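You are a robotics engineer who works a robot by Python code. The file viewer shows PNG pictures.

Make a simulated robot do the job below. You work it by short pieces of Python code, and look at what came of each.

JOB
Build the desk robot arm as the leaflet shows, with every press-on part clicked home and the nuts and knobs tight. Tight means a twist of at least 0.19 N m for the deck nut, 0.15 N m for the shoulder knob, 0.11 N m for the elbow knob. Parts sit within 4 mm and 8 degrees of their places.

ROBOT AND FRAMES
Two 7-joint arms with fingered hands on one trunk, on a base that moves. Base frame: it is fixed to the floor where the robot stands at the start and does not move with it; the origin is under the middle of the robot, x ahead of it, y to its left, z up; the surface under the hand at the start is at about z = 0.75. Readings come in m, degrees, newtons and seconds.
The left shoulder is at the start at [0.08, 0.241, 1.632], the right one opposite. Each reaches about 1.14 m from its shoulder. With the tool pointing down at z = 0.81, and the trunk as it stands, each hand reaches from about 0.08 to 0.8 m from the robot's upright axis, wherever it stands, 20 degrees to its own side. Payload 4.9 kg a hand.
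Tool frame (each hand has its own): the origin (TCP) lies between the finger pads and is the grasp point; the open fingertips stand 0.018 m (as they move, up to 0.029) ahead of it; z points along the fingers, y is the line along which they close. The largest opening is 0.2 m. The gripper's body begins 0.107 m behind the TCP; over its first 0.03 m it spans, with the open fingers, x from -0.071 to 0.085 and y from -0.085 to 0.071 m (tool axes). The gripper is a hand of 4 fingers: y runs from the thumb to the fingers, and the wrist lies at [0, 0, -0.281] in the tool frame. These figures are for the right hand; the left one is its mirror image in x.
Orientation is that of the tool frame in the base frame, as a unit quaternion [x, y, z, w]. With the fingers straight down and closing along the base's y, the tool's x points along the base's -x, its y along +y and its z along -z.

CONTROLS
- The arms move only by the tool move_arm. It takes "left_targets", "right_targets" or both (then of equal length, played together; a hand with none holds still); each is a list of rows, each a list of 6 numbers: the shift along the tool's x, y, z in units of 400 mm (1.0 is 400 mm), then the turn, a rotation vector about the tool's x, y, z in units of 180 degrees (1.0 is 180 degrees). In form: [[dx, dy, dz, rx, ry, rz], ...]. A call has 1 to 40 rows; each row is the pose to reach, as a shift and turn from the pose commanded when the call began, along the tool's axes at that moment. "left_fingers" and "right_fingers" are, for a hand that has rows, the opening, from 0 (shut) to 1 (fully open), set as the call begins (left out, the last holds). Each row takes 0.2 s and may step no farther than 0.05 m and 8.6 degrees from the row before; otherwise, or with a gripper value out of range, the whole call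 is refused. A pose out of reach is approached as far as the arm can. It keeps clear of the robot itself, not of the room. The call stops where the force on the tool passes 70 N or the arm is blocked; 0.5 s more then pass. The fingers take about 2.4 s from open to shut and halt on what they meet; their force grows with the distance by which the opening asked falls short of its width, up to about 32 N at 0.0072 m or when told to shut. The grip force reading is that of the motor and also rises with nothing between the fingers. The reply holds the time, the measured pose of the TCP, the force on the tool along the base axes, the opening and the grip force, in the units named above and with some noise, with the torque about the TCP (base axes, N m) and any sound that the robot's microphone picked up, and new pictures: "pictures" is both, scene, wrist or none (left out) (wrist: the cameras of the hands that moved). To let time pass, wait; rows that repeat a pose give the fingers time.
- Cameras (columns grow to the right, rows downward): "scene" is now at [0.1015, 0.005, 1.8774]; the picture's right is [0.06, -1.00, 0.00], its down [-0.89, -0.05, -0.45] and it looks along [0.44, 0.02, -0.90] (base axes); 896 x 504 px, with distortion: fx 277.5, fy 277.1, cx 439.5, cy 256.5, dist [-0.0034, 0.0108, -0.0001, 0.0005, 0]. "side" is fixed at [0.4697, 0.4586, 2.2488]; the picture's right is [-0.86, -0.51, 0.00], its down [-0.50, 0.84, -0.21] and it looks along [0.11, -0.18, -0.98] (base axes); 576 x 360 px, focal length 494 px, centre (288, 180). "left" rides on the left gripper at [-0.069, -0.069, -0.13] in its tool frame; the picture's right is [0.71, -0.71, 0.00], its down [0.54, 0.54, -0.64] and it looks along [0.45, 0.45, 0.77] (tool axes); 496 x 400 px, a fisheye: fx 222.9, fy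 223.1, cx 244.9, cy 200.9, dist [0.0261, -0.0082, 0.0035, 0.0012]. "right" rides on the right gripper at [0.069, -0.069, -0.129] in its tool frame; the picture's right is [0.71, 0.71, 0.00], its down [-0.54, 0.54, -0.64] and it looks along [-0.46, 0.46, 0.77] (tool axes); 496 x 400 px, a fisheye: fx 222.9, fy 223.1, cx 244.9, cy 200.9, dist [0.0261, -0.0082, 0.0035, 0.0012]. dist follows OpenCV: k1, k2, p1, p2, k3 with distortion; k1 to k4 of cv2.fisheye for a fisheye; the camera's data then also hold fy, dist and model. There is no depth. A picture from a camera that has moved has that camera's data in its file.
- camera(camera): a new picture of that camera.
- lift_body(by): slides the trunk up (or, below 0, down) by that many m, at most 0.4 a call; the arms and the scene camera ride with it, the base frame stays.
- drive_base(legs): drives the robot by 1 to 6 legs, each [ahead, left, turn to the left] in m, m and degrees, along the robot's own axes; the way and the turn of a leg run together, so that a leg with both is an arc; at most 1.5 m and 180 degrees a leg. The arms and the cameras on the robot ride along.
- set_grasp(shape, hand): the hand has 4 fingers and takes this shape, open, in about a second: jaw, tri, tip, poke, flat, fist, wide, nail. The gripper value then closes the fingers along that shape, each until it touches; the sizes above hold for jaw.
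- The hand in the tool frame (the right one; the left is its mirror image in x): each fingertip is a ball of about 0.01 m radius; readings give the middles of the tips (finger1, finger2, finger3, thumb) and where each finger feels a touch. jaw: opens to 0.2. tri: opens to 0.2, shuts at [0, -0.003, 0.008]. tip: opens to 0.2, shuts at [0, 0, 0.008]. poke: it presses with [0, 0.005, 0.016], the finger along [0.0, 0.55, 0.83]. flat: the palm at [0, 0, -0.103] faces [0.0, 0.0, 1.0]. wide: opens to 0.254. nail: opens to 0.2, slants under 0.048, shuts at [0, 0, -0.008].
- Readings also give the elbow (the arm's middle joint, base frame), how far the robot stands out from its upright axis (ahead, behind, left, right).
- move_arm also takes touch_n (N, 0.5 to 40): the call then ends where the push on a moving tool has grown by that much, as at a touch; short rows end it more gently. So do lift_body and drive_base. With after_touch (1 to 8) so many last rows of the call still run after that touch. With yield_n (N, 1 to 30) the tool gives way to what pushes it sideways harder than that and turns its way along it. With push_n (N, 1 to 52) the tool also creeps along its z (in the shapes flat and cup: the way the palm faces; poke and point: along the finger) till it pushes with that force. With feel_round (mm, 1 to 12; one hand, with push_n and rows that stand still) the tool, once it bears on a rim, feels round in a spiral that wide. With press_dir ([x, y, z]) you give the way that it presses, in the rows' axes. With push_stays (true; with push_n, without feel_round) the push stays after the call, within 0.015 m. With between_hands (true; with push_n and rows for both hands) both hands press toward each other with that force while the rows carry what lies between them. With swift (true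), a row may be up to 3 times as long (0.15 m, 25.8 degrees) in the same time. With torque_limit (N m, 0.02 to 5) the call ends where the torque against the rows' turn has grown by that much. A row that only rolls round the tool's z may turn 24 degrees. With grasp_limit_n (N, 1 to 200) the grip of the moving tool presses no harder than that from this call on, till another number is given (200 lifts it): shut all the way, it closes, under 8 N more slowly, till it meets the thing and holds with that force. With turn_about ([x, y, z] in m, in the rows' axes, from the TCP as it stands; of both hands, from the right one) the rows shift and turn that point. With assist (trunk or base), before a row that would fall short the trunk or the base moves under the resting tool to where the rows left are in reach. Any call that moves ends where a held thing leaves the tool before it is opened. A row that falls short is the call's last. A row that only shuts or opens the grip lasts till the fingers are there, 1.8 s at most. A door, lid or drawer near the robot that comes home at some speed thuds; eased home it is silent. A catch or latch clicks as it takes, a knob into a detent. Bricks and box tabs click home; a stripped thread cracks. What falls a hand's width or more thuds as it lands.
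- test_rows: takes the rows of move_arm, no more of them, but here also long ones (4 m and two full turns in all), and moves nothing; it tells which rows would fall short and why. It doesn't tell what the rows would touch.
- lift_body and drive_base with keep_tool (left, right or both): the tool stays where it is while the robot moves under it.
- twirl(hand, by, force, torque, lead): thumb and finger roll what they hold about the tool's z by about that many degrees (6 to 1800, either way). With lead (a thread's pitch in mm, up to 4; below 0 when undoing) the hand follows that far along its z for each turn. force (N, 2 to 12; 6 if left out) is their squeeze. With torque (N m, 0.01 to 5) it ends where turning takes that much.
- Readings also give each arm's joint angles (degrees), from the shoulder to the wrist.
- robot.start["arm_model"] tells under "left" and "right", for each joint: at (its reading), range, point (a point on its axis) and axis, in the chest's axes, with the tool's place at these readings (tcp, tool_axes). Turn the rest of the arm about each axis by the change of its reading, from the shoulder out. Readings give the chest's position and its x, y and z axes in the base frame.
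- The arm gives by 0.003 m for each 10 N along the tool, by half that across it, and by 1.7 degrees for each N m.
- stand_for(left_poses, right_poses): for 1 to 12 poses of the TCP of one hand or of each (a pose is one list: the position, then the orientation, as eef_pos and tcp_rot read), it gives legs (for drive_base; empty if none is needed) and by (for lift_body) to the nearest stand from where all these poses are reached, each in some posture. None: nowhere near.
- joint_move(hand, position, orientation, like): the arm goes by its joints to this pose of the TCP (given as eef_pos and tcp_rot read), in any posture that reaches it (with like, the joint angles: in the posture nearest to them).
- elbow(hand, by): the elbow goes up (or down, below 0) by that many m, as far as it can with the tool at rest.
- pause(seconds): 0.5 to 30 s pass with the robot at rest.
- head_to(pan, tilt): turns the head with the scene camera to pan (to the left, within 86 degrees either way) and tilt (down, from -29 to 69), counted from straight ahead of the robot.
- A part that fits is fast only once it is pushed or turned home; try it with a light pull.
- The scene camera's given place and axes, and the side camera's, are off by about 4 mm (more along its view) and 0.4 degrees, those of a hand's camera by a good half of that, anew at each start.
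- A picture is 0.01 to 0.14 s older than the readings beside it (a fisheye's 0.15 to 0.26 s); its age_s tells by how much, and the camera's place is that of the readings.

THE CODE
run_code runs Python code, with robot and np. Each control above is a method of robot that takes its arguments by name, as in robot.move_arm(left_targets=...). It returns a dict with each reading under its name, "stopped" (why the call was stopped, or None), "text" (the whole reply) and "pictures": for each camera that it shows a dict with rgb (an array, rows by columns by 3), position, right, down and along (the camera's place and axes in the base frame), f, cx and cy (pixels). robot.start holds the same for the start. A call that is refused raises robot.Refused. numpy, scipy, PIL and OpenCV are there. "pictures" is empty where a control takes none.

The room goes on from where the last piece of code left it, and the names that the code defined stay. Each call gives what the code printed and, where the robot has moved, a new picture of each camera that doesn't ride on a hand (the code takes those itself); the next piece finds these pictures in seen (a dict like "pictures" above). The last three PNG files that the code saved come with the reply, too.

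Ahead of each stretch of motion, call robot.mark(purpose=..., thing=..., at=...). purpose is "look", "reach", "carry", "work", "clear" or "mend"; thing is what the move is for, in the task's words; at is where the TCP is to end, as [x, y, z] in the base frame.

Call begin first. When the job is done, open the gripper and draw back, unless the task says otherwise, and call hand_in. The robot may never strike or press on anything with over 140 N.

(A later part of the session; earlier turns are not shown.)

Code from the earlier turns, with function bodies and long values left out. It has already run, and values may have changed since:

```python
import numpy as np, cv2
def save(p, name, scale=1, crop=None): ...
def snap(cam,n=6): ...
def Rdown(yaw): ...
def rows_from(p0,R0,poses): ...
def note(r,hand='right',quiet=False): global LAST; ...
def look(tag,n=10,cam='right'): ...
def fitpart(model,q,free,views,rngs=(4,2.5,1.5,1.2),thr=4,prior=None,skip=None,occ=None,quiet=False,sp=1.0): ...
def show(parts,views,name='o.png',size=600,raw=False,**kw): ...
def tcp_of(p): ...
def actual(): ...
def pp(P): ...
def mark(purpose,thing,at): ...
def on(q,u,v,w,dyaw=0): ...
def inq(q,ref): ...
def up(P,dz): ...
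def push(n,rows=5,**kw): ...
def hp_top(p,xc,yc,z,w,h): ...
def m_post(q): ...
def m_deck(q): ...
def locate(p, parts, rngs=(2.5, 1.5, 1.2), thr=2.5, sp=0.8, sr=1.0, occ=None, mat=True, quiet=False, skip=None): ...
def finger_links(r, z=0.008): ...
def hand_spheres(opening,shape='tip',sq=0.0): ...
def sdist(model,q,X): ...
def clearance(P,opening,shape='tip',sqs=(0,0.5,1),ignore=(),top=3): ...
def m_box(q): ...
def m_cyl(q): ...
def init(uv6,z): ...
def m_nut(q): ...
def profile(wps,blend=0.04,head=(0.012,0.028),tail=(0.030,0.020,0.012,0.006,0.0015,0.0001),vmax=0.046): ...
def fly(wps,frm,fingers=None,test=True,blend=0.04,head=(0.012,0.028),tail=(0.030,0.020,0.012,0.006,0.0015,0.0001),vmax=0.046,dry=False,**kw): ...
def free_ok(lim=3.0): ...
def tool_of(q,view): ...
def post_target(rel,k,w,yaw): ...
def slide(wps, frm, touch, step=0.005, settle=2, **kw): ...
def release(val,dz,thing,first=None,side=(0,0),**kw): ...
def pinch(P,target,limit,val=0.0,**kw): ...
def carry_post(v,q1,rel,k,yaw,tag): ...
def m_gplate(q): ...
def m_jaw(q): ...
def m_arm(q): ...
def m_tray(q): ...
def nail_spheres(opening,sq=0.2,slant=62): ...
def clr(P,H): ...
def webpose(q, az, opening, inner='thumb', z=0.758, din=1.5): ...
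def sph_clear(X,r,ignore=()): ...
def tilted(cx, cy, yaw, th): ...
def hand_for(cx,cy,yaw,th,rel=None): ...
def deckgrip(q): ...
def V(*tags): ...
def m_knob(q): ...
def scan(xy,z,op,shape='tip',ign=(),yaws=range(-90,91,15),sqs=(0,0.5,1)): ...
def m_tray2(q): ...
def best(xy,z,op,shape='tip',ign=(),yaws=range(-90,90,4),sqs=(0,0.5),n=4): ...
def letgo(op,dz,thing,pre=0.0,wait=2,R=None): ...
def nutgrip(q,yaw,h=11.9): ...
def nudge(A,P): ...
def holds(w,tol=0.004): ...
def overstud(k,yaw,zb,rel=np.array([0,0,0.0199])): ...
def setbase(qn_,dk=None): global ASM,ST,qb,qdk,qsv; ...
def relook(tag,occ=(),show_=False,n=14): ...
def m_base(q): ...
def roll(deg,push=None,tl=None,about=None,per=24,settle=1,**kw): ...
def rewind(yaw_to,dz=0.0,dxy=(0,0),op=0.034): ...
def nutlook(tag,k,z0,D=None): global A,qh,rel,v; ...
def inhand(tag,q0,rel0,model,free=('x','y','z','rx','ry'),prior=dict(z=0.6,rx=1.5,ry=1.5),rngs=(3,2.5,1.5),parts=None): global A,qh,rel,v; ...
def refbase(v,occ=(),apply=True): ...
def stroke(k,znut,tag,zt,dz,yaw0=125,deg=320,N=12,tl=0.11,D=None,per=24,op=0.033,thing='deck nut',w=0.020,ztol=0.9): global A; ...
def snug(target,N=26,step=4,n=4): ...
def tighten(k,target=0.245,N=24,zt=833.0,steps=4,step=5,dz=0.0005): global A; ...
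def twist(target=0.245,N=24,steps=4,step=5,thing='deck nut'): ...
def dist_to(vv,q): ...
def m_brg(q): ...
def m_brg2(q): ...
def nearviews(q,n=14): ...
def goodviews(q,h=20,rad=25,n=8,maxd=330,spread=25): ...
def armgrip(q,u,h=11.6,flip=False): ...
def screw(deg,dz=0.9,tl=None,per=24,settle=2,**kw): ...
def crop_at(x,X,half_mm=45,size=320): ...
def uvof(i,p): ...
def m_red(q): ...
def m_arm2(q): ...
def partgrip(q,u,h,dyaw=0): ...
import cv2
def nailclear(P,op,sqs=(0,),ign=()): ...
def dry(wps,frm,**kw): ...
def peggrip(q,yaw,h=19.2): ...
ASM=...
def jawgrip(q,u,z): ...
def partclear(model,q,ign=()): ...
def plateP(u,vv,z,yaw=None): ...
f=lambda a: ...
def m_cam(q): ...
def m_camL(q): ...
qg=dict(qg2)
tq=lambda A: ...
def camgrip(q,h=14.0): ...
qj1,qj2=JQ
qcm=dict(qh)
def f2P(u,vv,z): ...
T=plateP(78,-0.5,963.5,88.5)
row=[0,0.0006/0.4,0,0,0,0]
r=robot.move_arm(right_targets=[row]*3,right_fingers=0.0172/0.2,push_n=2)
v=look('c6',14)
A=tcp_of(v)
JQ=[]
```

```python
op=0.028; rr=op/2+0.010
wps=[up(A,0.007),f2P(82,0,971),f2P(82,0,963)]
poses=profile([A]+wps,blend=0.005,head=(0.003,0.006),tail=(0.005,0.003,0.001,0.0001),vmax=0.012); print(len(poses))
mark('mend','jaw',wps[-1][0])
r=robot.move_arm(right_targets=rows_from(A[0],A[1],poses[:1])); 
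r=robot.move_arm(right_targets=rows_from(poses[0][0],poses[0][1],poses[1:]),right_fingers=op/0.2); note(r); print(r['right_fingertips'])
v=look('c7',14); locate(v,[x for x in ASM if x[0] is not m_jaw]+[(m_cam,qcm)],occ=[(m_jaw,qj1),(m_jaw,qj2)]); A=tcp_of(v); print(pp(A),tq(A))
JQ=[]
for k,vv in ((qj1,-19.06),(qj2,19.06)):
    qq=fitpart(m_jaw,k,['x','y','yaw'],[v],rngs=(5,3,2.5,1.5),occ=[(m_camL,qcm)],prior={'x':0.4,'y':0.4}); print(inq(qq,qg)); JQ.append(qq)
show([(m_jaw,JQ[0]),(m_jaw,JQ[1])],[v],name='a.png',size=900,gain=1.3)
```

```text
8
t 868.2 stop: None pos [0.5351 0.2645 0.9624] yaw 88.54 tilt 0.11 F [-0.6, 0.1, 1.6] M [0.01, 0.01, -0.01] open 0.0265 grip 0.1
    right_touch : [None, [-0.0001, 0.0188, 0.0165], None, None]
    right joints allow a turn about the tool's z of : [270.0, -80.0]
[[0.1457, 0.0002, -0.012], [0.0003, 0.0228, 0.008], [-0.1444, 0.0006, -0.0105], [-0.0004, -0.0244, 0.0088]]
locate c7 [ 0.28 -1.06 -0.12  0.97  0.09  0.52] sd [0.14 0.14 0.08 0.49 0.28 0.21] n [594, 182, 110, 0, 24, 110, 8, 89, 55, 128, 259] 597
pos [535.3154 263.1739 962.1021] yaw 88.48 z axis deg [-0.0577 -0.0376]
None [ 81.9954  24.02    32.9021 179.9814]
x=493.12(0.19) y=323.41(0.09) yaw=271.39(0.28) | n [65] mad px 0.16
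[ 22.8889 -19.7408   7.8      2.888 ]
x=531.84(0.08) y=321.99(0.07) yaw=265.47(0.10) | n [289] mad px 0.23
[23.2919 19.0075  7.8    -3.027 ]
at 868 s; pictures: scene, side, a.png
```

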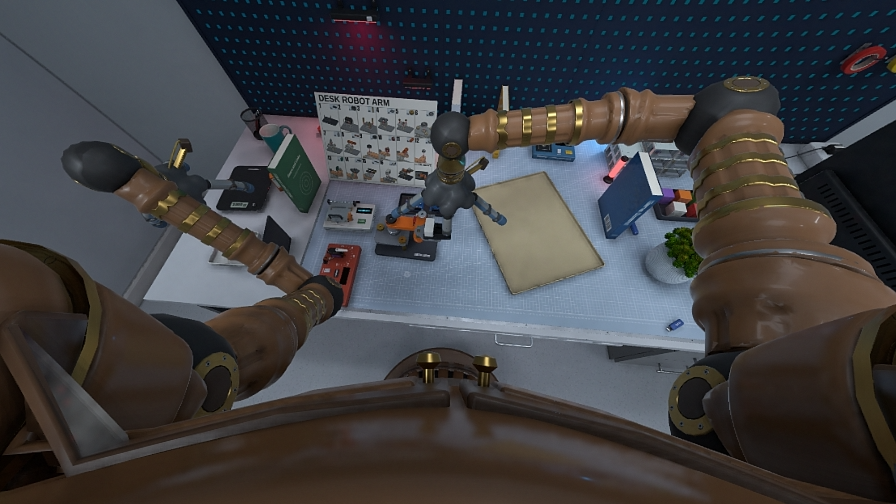

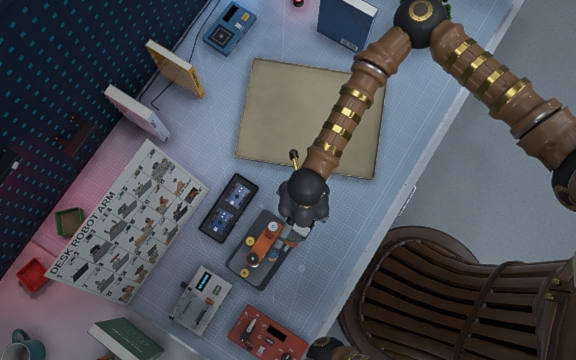

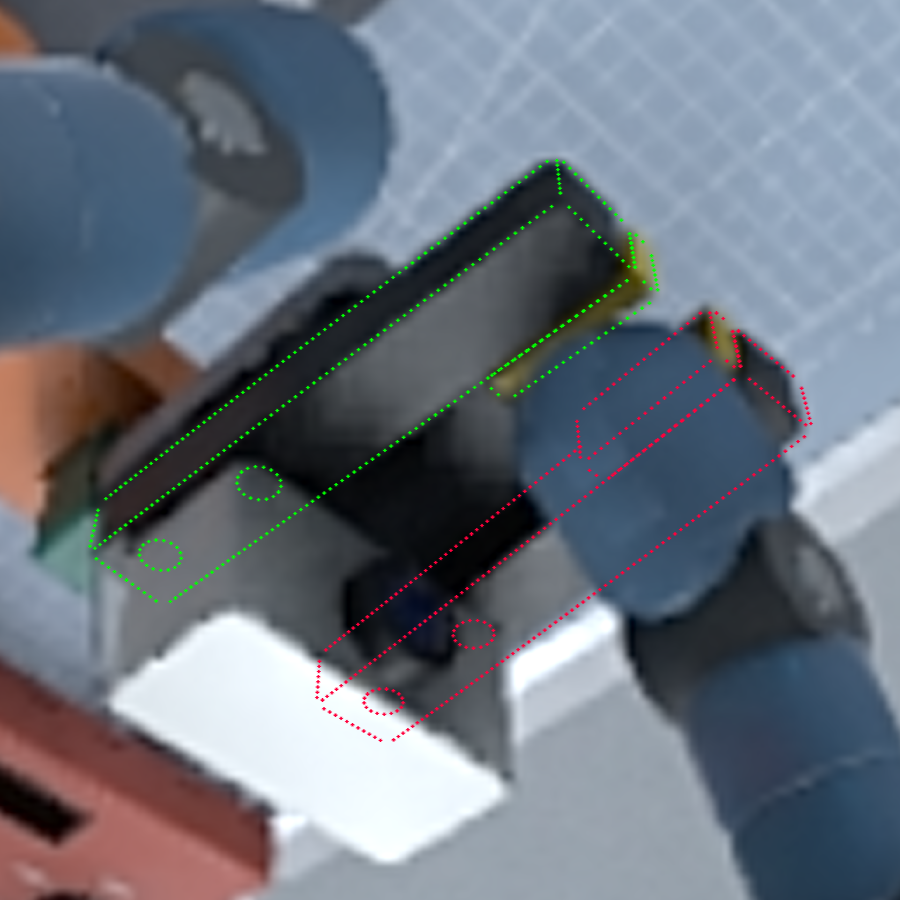

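```python
mark('mend','jaw',f2P(82,-3.8,960.6)[0])
rows=[[0,y/400,z/400,0,0,0] for y,z in ((1.7,0.3),(3.5,1.0),(5.2,1.6),(5.4,1.6),(5.4,1.6))]
r=robot.move_arm(right_targets=rows,touch_n=5); note(r); print(r['right_fingertips'])
v=look('c8',14); locate(v,[x for x in ASM if x[0] is not m_jaw]+[(m_cam,qcm)],occ=[(m_jaw,qj1),(m_jaw,qj2)]); A=tcp_of(v); print(pp(A),tq(A))
k0=dict(qj1); k0.update(on(qg,22.9,-19.06,7.8,dyaw=-1))
JQ2=[]
for k in (k0,JQ[1]):
    qq=fitpart(m_jaw,k,['x','y','yaw'],[v],rngs=(5,3,2.5,1.5),occ=[(m_camL,qcm)],prior={'x':0.4,'y':0.4}); print(inq(qq,qg)); JQ2.append(qq)
show([(m_jaw,JQ2[0]),(m_jaw,JQ2[1])],[v],name='a.png',size=900,gain=1.3)
```

```text
t 869.3 stop: None pos [0.5297 0.265  0.9608] yaw 88.54 tilt 0.11 F [0.5, -0.6, 0.3] M [0.03, 0.04, 0.0] open 0.026 grip 0.0
    right_touch : [None, [-0.0008, 0.0312, 0.0143], None, None]
    right joints allow a turn about the tool's z of : [270.0, -80.0]
[[0.1457, 0.0002, -0.012], [0.0003, 0.0228, 0.008], [-0.1444, 0.0006, -0.0105], [-0.0004, -0.0244, 0.0088]]
locate c8 [ 0.08 -1.21  0.86 -0.59  0.54  0.96] sd [0.15 0.14 0.08 0.52 0.27 0.21] n [579, 184, 130, 0, 22, 143, 11, 82, 48, 110, 261] 580
pos [530.1071 263.449  960.2003] yaw 88.46 z axis deg [-0.0246  0.0071]
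None [ 81.8568  18.8063  31.0003 179.9628]
x=490.82(0.40) y=323.71(0.11) yaw=270.71(0.70) | n [52] mad px 0.25
[ 22.6428 -22.0463   7.8      2.2115]
x=531.83(0.08) y=322.35(0.07) yaw=265.11(0.09) | n [285] mad px 0.27
[22.9327 18.9854  7.8    -3.3902]
at 869 s; pictures: scene, side, a.png
```

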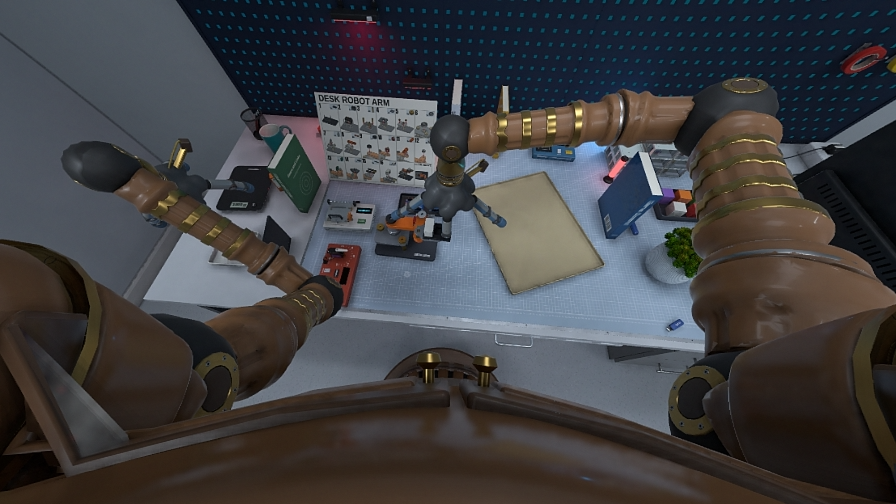

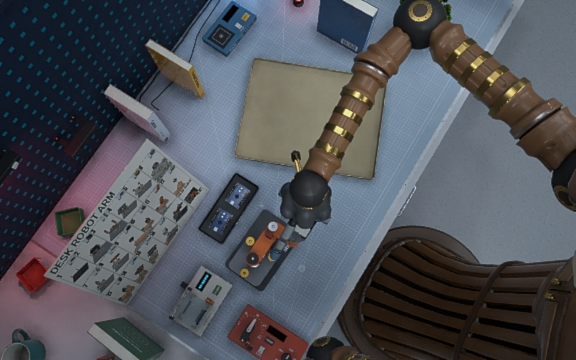

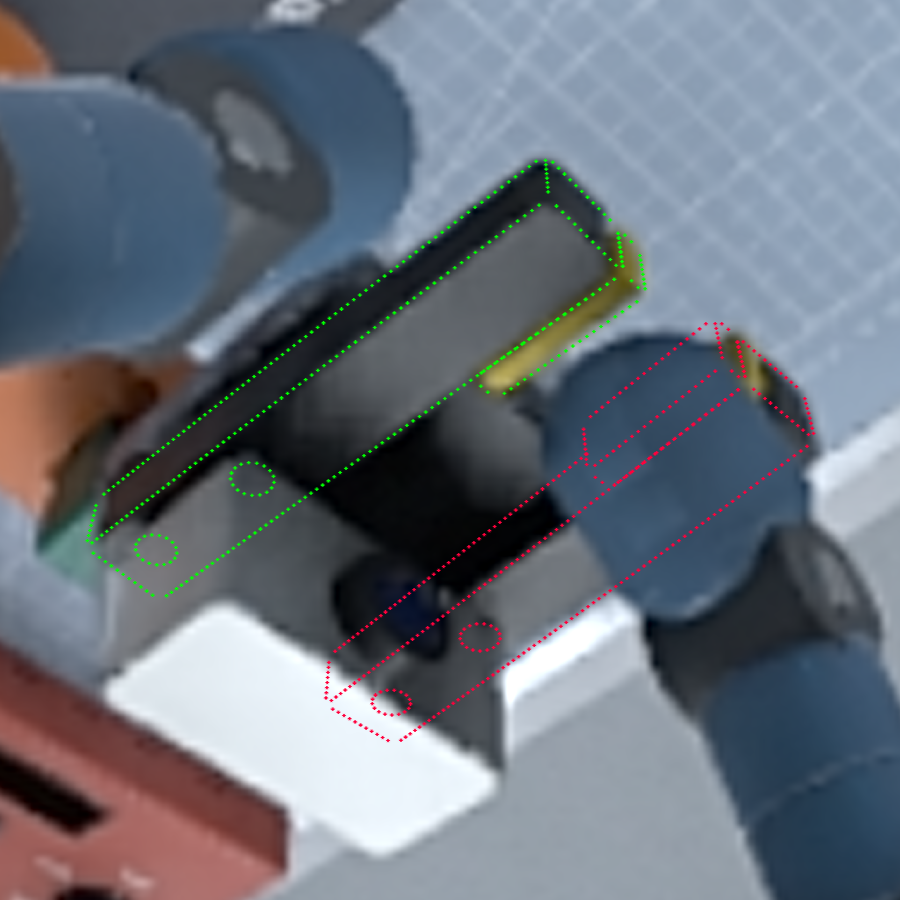

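```python
F=(np.array([0.535,0.215,1.05]),Rdown(88.5)); mark('clear','jaw',F[0])
B=(A[0]+[0.0012,0,0.020],A[1])
r=robot.move_arm(right_targets=rows_from(A[0],A[1],[(A[0]+[0.0008,0,0.004],A[1]),(A[0]+[0.0012,0,0.011],A[1]),B])); note(r)
fly([(B[0]+[0,-0.008,0.035],B[1]),F],B,fingers=1.0,head=(0.015,0.025),grasp_limit_n=200)
v=look('f0',16); locate(v,[x for x in ASM if x[0] is not m_jaw]+[(m_cam,qcm)],occ=[(m_jaw,qj1),(m_jaw,qj2)]); A=tcp_of(v); print(pp(A))
k0=dict(qj1); k0.update(on(qg,22.9,-18.8,7.8,dyaw=-2.5))
JQ=[]
for k in (k0,JQ2[1]):
    qq=fitpart(m_jaw,k,['x','y','yaw'],[v],rngs=(4,3,2.5,1.5),occ=[(m_camL,qcm)],prior={'x':0.4,'y':0.4}); print(inq(qq,qg)); JQ.append(qq)
show([(m_jaw,JQ[0]),(m_jaw,JQ[1]),(m_cam,qcm)],[v],name='a.png',size=800,gain=1.3)
save(np.clip(v['rgb']*1.3,0,255),'b.png',3)
```

```text
t 870.4 stop: None pos [0.5311 0.2663 0.9815] yaw 88.54 tilt 0.11 F [0.1, 0.4, 0.4] M [-0.05, 0.0, -0.01] open 0.0267 grip 0.0
    right joints allow a turn about the tool's z of : [270.0, -80.0]
t 872.5 stop: None pos [0.5365 0.215  1.0503] yaw 88.54 tilt 0.11 F [-0.8, 0.4, -0.5] M [-0.02, 0.0, -0.01] open 0.198 grip 0.2
    right joints allow a turn about the tool's z of : [260.0, -80.0]
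locate f0 [ 0.28 -1.17  1.13 -0.09 -0.85  0.14] sd [0.19 0.22 0.1  0.5  0.38 0.24] n [794, 380, 155, 199, 157, 444, 51, 207, 61, 166, 248] 684
pos [ 534.9548  214.2719 1050.7369] yaw 88.45 z axis deg [0.0307 0.0372]
None
x=493.86(0.14) y=323.53(0.10) yaw=264.96(0.16) | n [254] mad px 0.13
[ 22.744  -18.9989   7.8     -3.5353]
x=530.29(0.14) y=322.57(0.10) yaw=266.73(0.16) | n [305] mad px 0.23
[22.7538 17.4427  7.8    -1.7691]
at 872 s; pictures: scene, side, a.png, b.png
```

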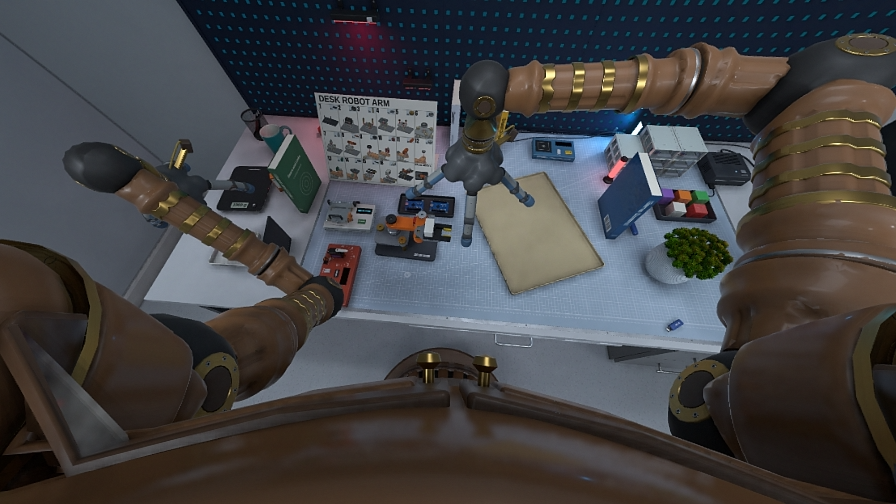

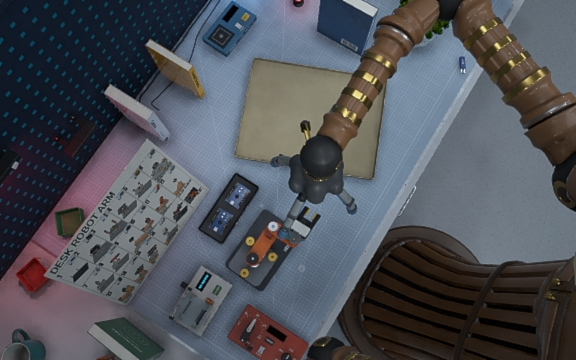

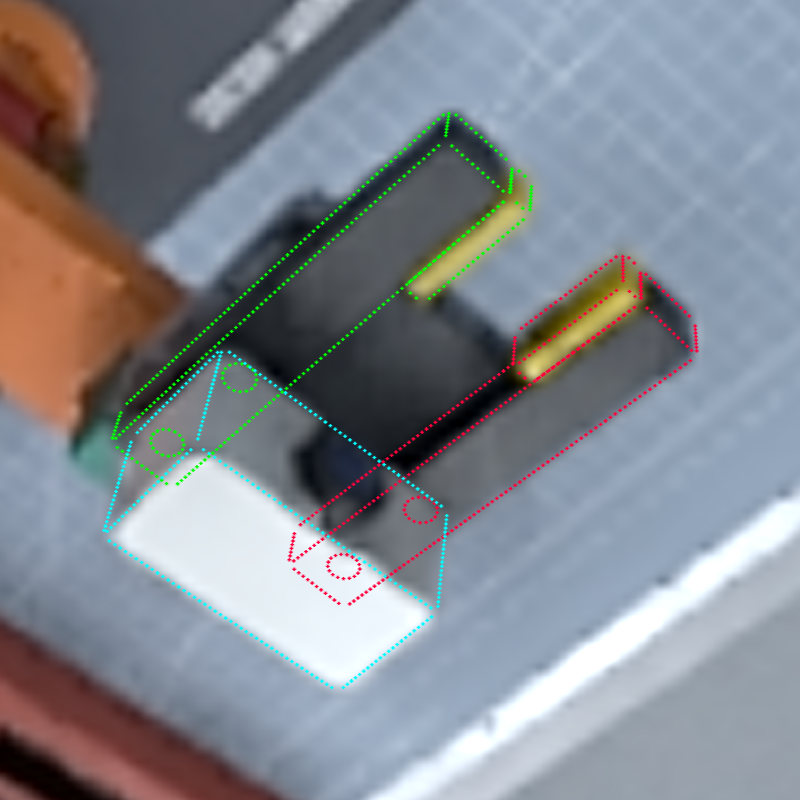

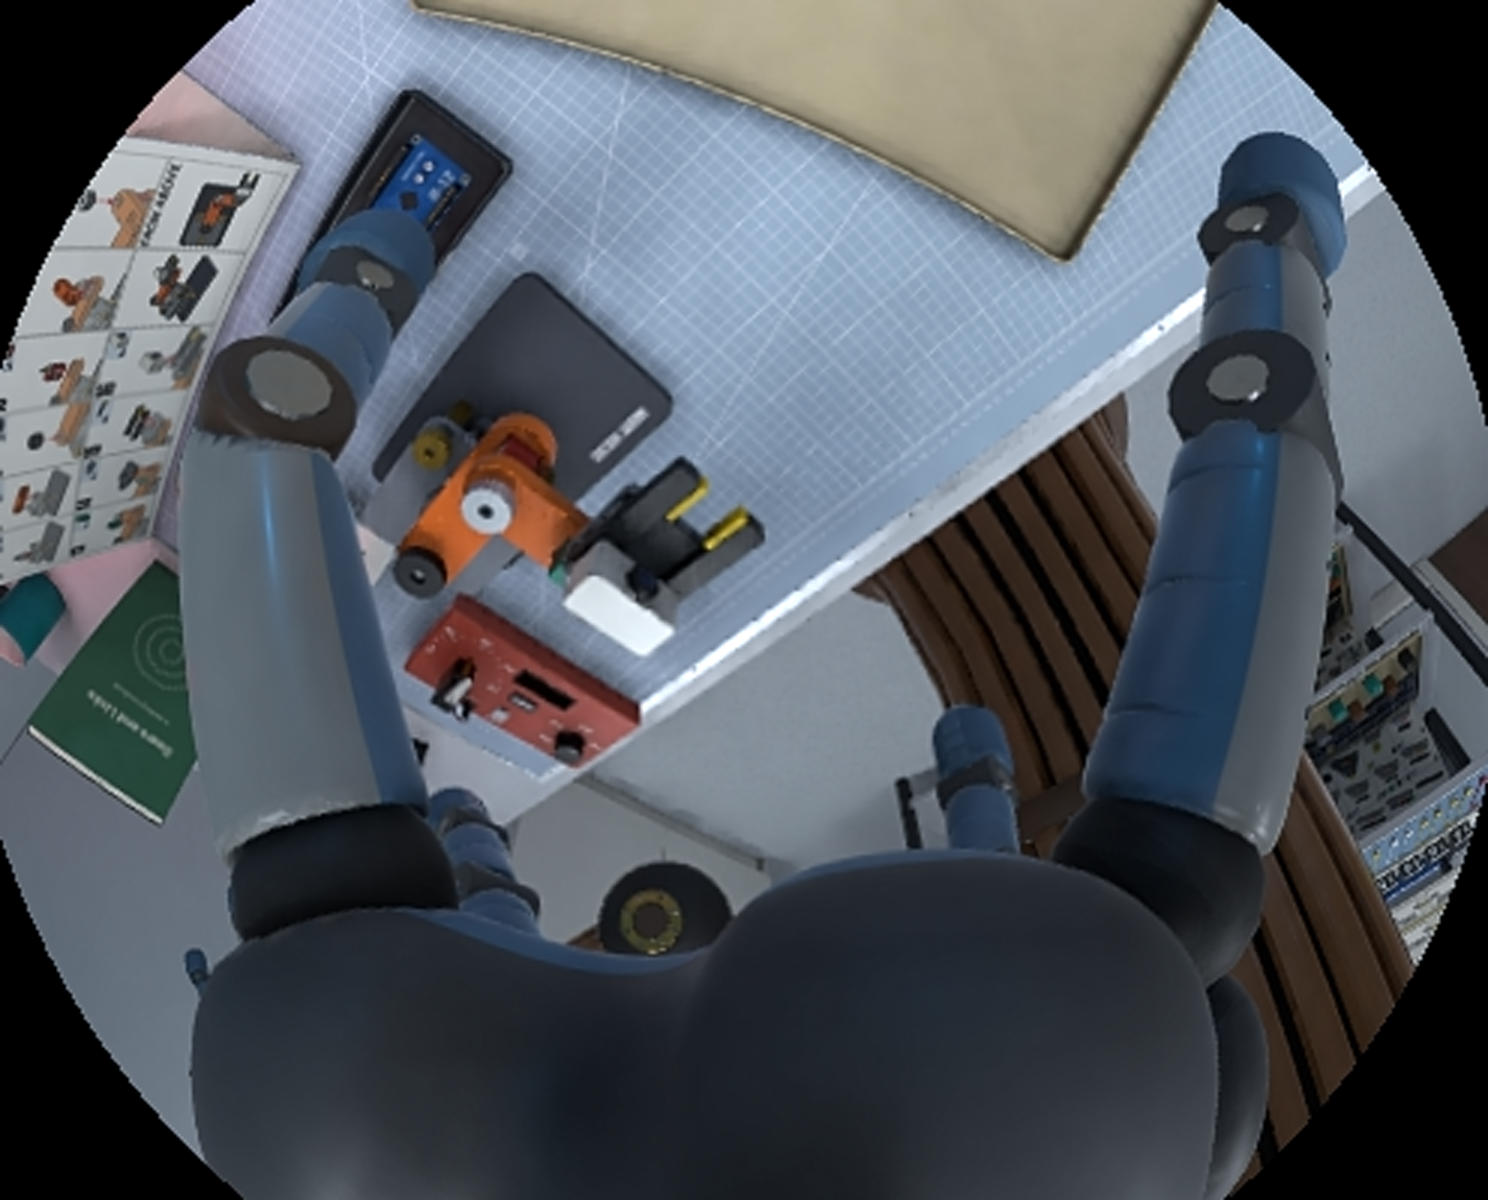

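```python
ps=snap('scene',12); pd=snap('side',12)
a=cv2.resize(np.clip(ps['rgb']*1.35,0,255)[185:275,355:475].astype(np.float32),None,fx=8,fy=8,interpolation=cv2.INTER_LANCZOS4)
b=cv2.resize(np.clip(pd['rgb']*1.5,0,255)[200:290,215:335].astype(np.float32),None,fx=8,fy=8,interpolation=cv2.INTER_LANCZOS4)
save(np.hstack([a,b]),'a.png')
s0=np.asarray(robot.start['pictures']['side']['rgb'],float); s1=np.asarray(pd['rgb'],float)
save(np.hstack([cv2.resize(np.clip(x*1.3,0,255).astype(np.float32),None,fx=1.7,fy=1.7,interpolation=cv2.INTER_CUBIC) for x in (s0,s1)]),'b.png')
v=V('f0')[0]
for m,q in [x for x in ASM if x[0] is not m_jaw and x[0].__name__!='m_knob']+[(m_cam,qcm)]:
    print(m.__name__,[round(float(q[k]),1) for k in ('x','y','z','yaw')],end=' -> '); fitpart(m,q,['x','y','yaw'],[v],rngs=(2,1.5),occ=[x for x in ASM+[(m_cam,qcm)] if x[1] is not q])
print(LAST['right_opening'],LAST.get('right_touch'),LAST['left_opening'],LAST.get('left_touch'))
```

```text
m_base [585.6, 442.7, 760.1, 85.9] -> x=585.13(0.08) y=442.15(0.10) yaw=86.08(0.06) | n [793] mad px 0.16
m_deck [585.6, 442.2, 806.6, 85.9] -> x=586.02(0.09) y=442.63(0.17) yaw=85.61(0.23) | n [380] mad px 0.14
m_arm [585.2, 442.2, 856.7, -93.2] -> x=585.03(0.11) y=441.59(0.09) yaw=-92.99(0.09) | n [443] mad px 0.14
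m_red [580.2, 351.1, 859.3, -92.9] -> x=579.50(1.07) y=349.93(0.25) yaw=-88.96(3.33) | n [52] mad px 0.19
m_arm [579.0, 342.3, 897.4, 177.0] -> x=579.00(0.13) y=342.69(0.13) yaw=177.27(0.36) | n [207] mad px 0.15
m_servo [521.7, 345.3, 899.4, 177.0] -> x=520.92(0.18) y=345.88(0.33) yaw=177.80(1.15) | n [63] mad px 0.17
m_gplate [513.5, 345.8, 929.2, 268.5] -> x=513.89(0.22) y=345.04(0.15) yaw=267.44(0.30) | n [171] mad px 0.27
m_cam [512.2, 313.9, 946.5, 268.8] -> x=512.10(0.08) y=313.82(0.06) yaw=268.16(0.28) | n [241] mad px 0.14
0.198 None 0.2 None
at 872 s; pictures: a.png, b.png
```

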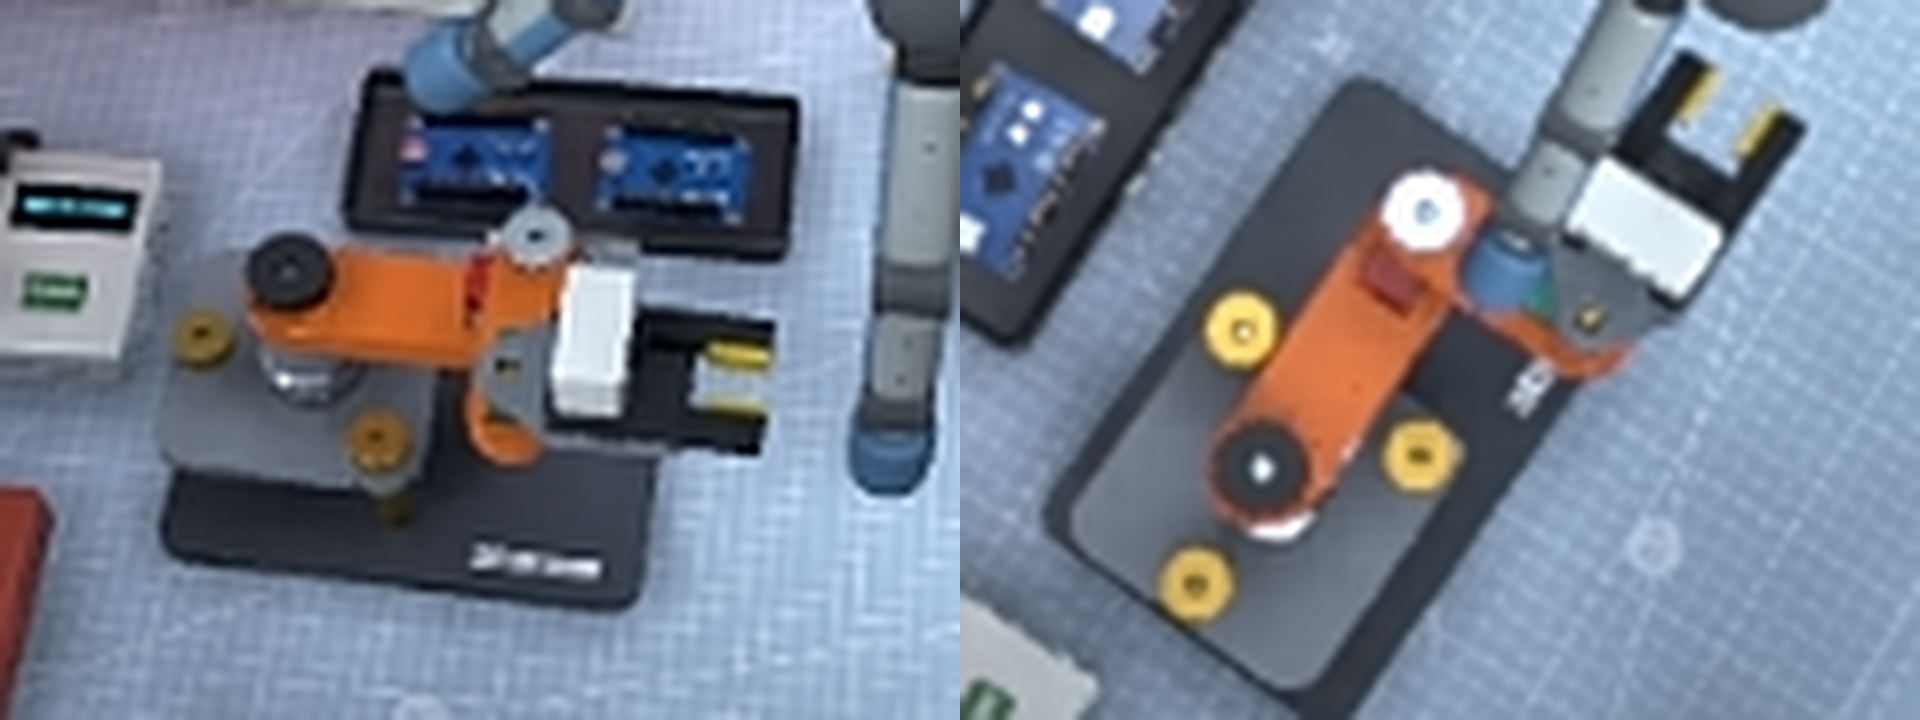

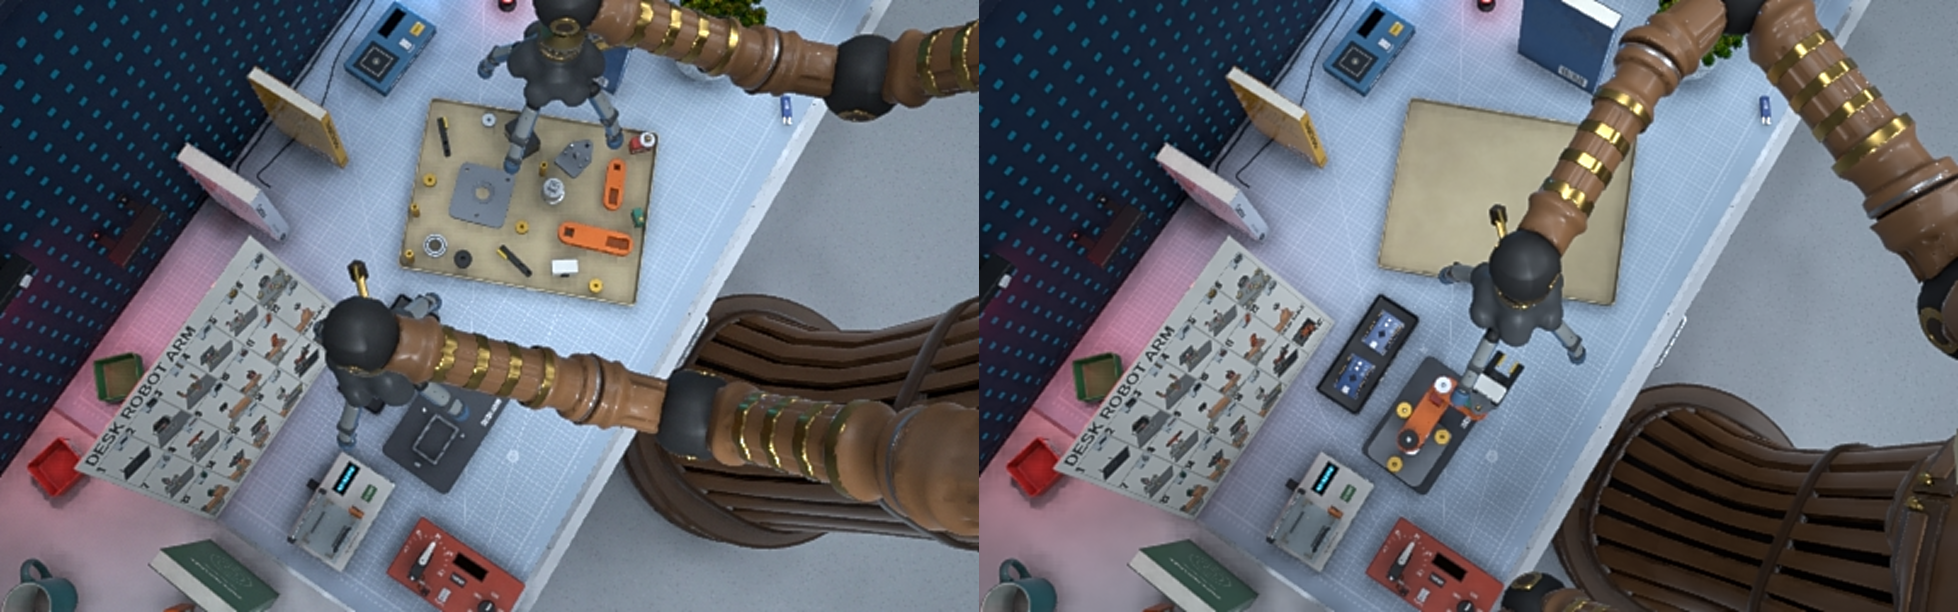

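```python
A=actual(); F=(np.array([0.545,0.075,1.06]),Rdown(88.5)); mark('clear','desk robot arm',F[0])
fly([F],A)
print(LAST['right_opening'],LAST['right_elbow'],clearance(actual(),0.2,sqs=(0,),top=3))
```

```text
t 874.8 stop: None pos [0.5455 0.0756 1.0615] yaw 88.54 tilt 0.16 F [0.1, -0.4, 0.0] M [0.0, 0.01, 0.0] open 0.1988 grip 0.1
    right joints allow a turn about the tool's z of : [270.0, -60.0]
0.1988 [0.3919, -0.3103, 1.3837] [('cam', (121.1, 3)), ('jaw2', (121.5, 3)), ('jaw1', (127.8, 3))]
at 875 s; pictures: scene, side
```

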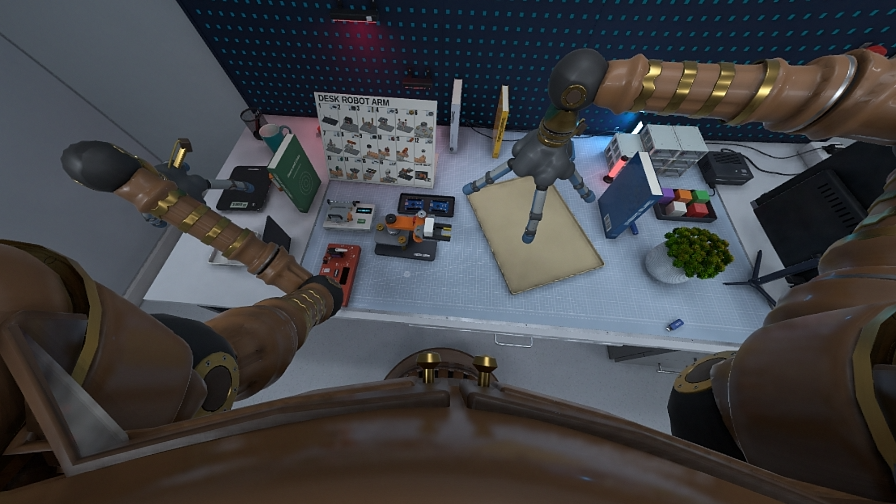

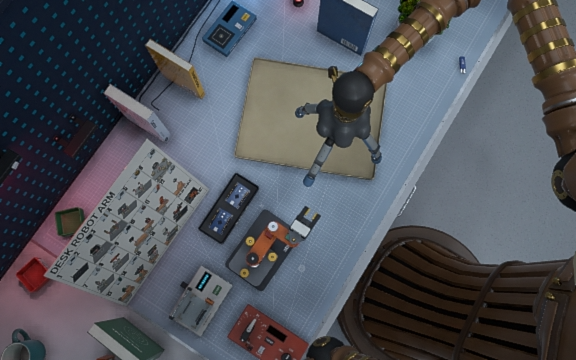

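Request:
hand_in()

```text
Handed in.
```

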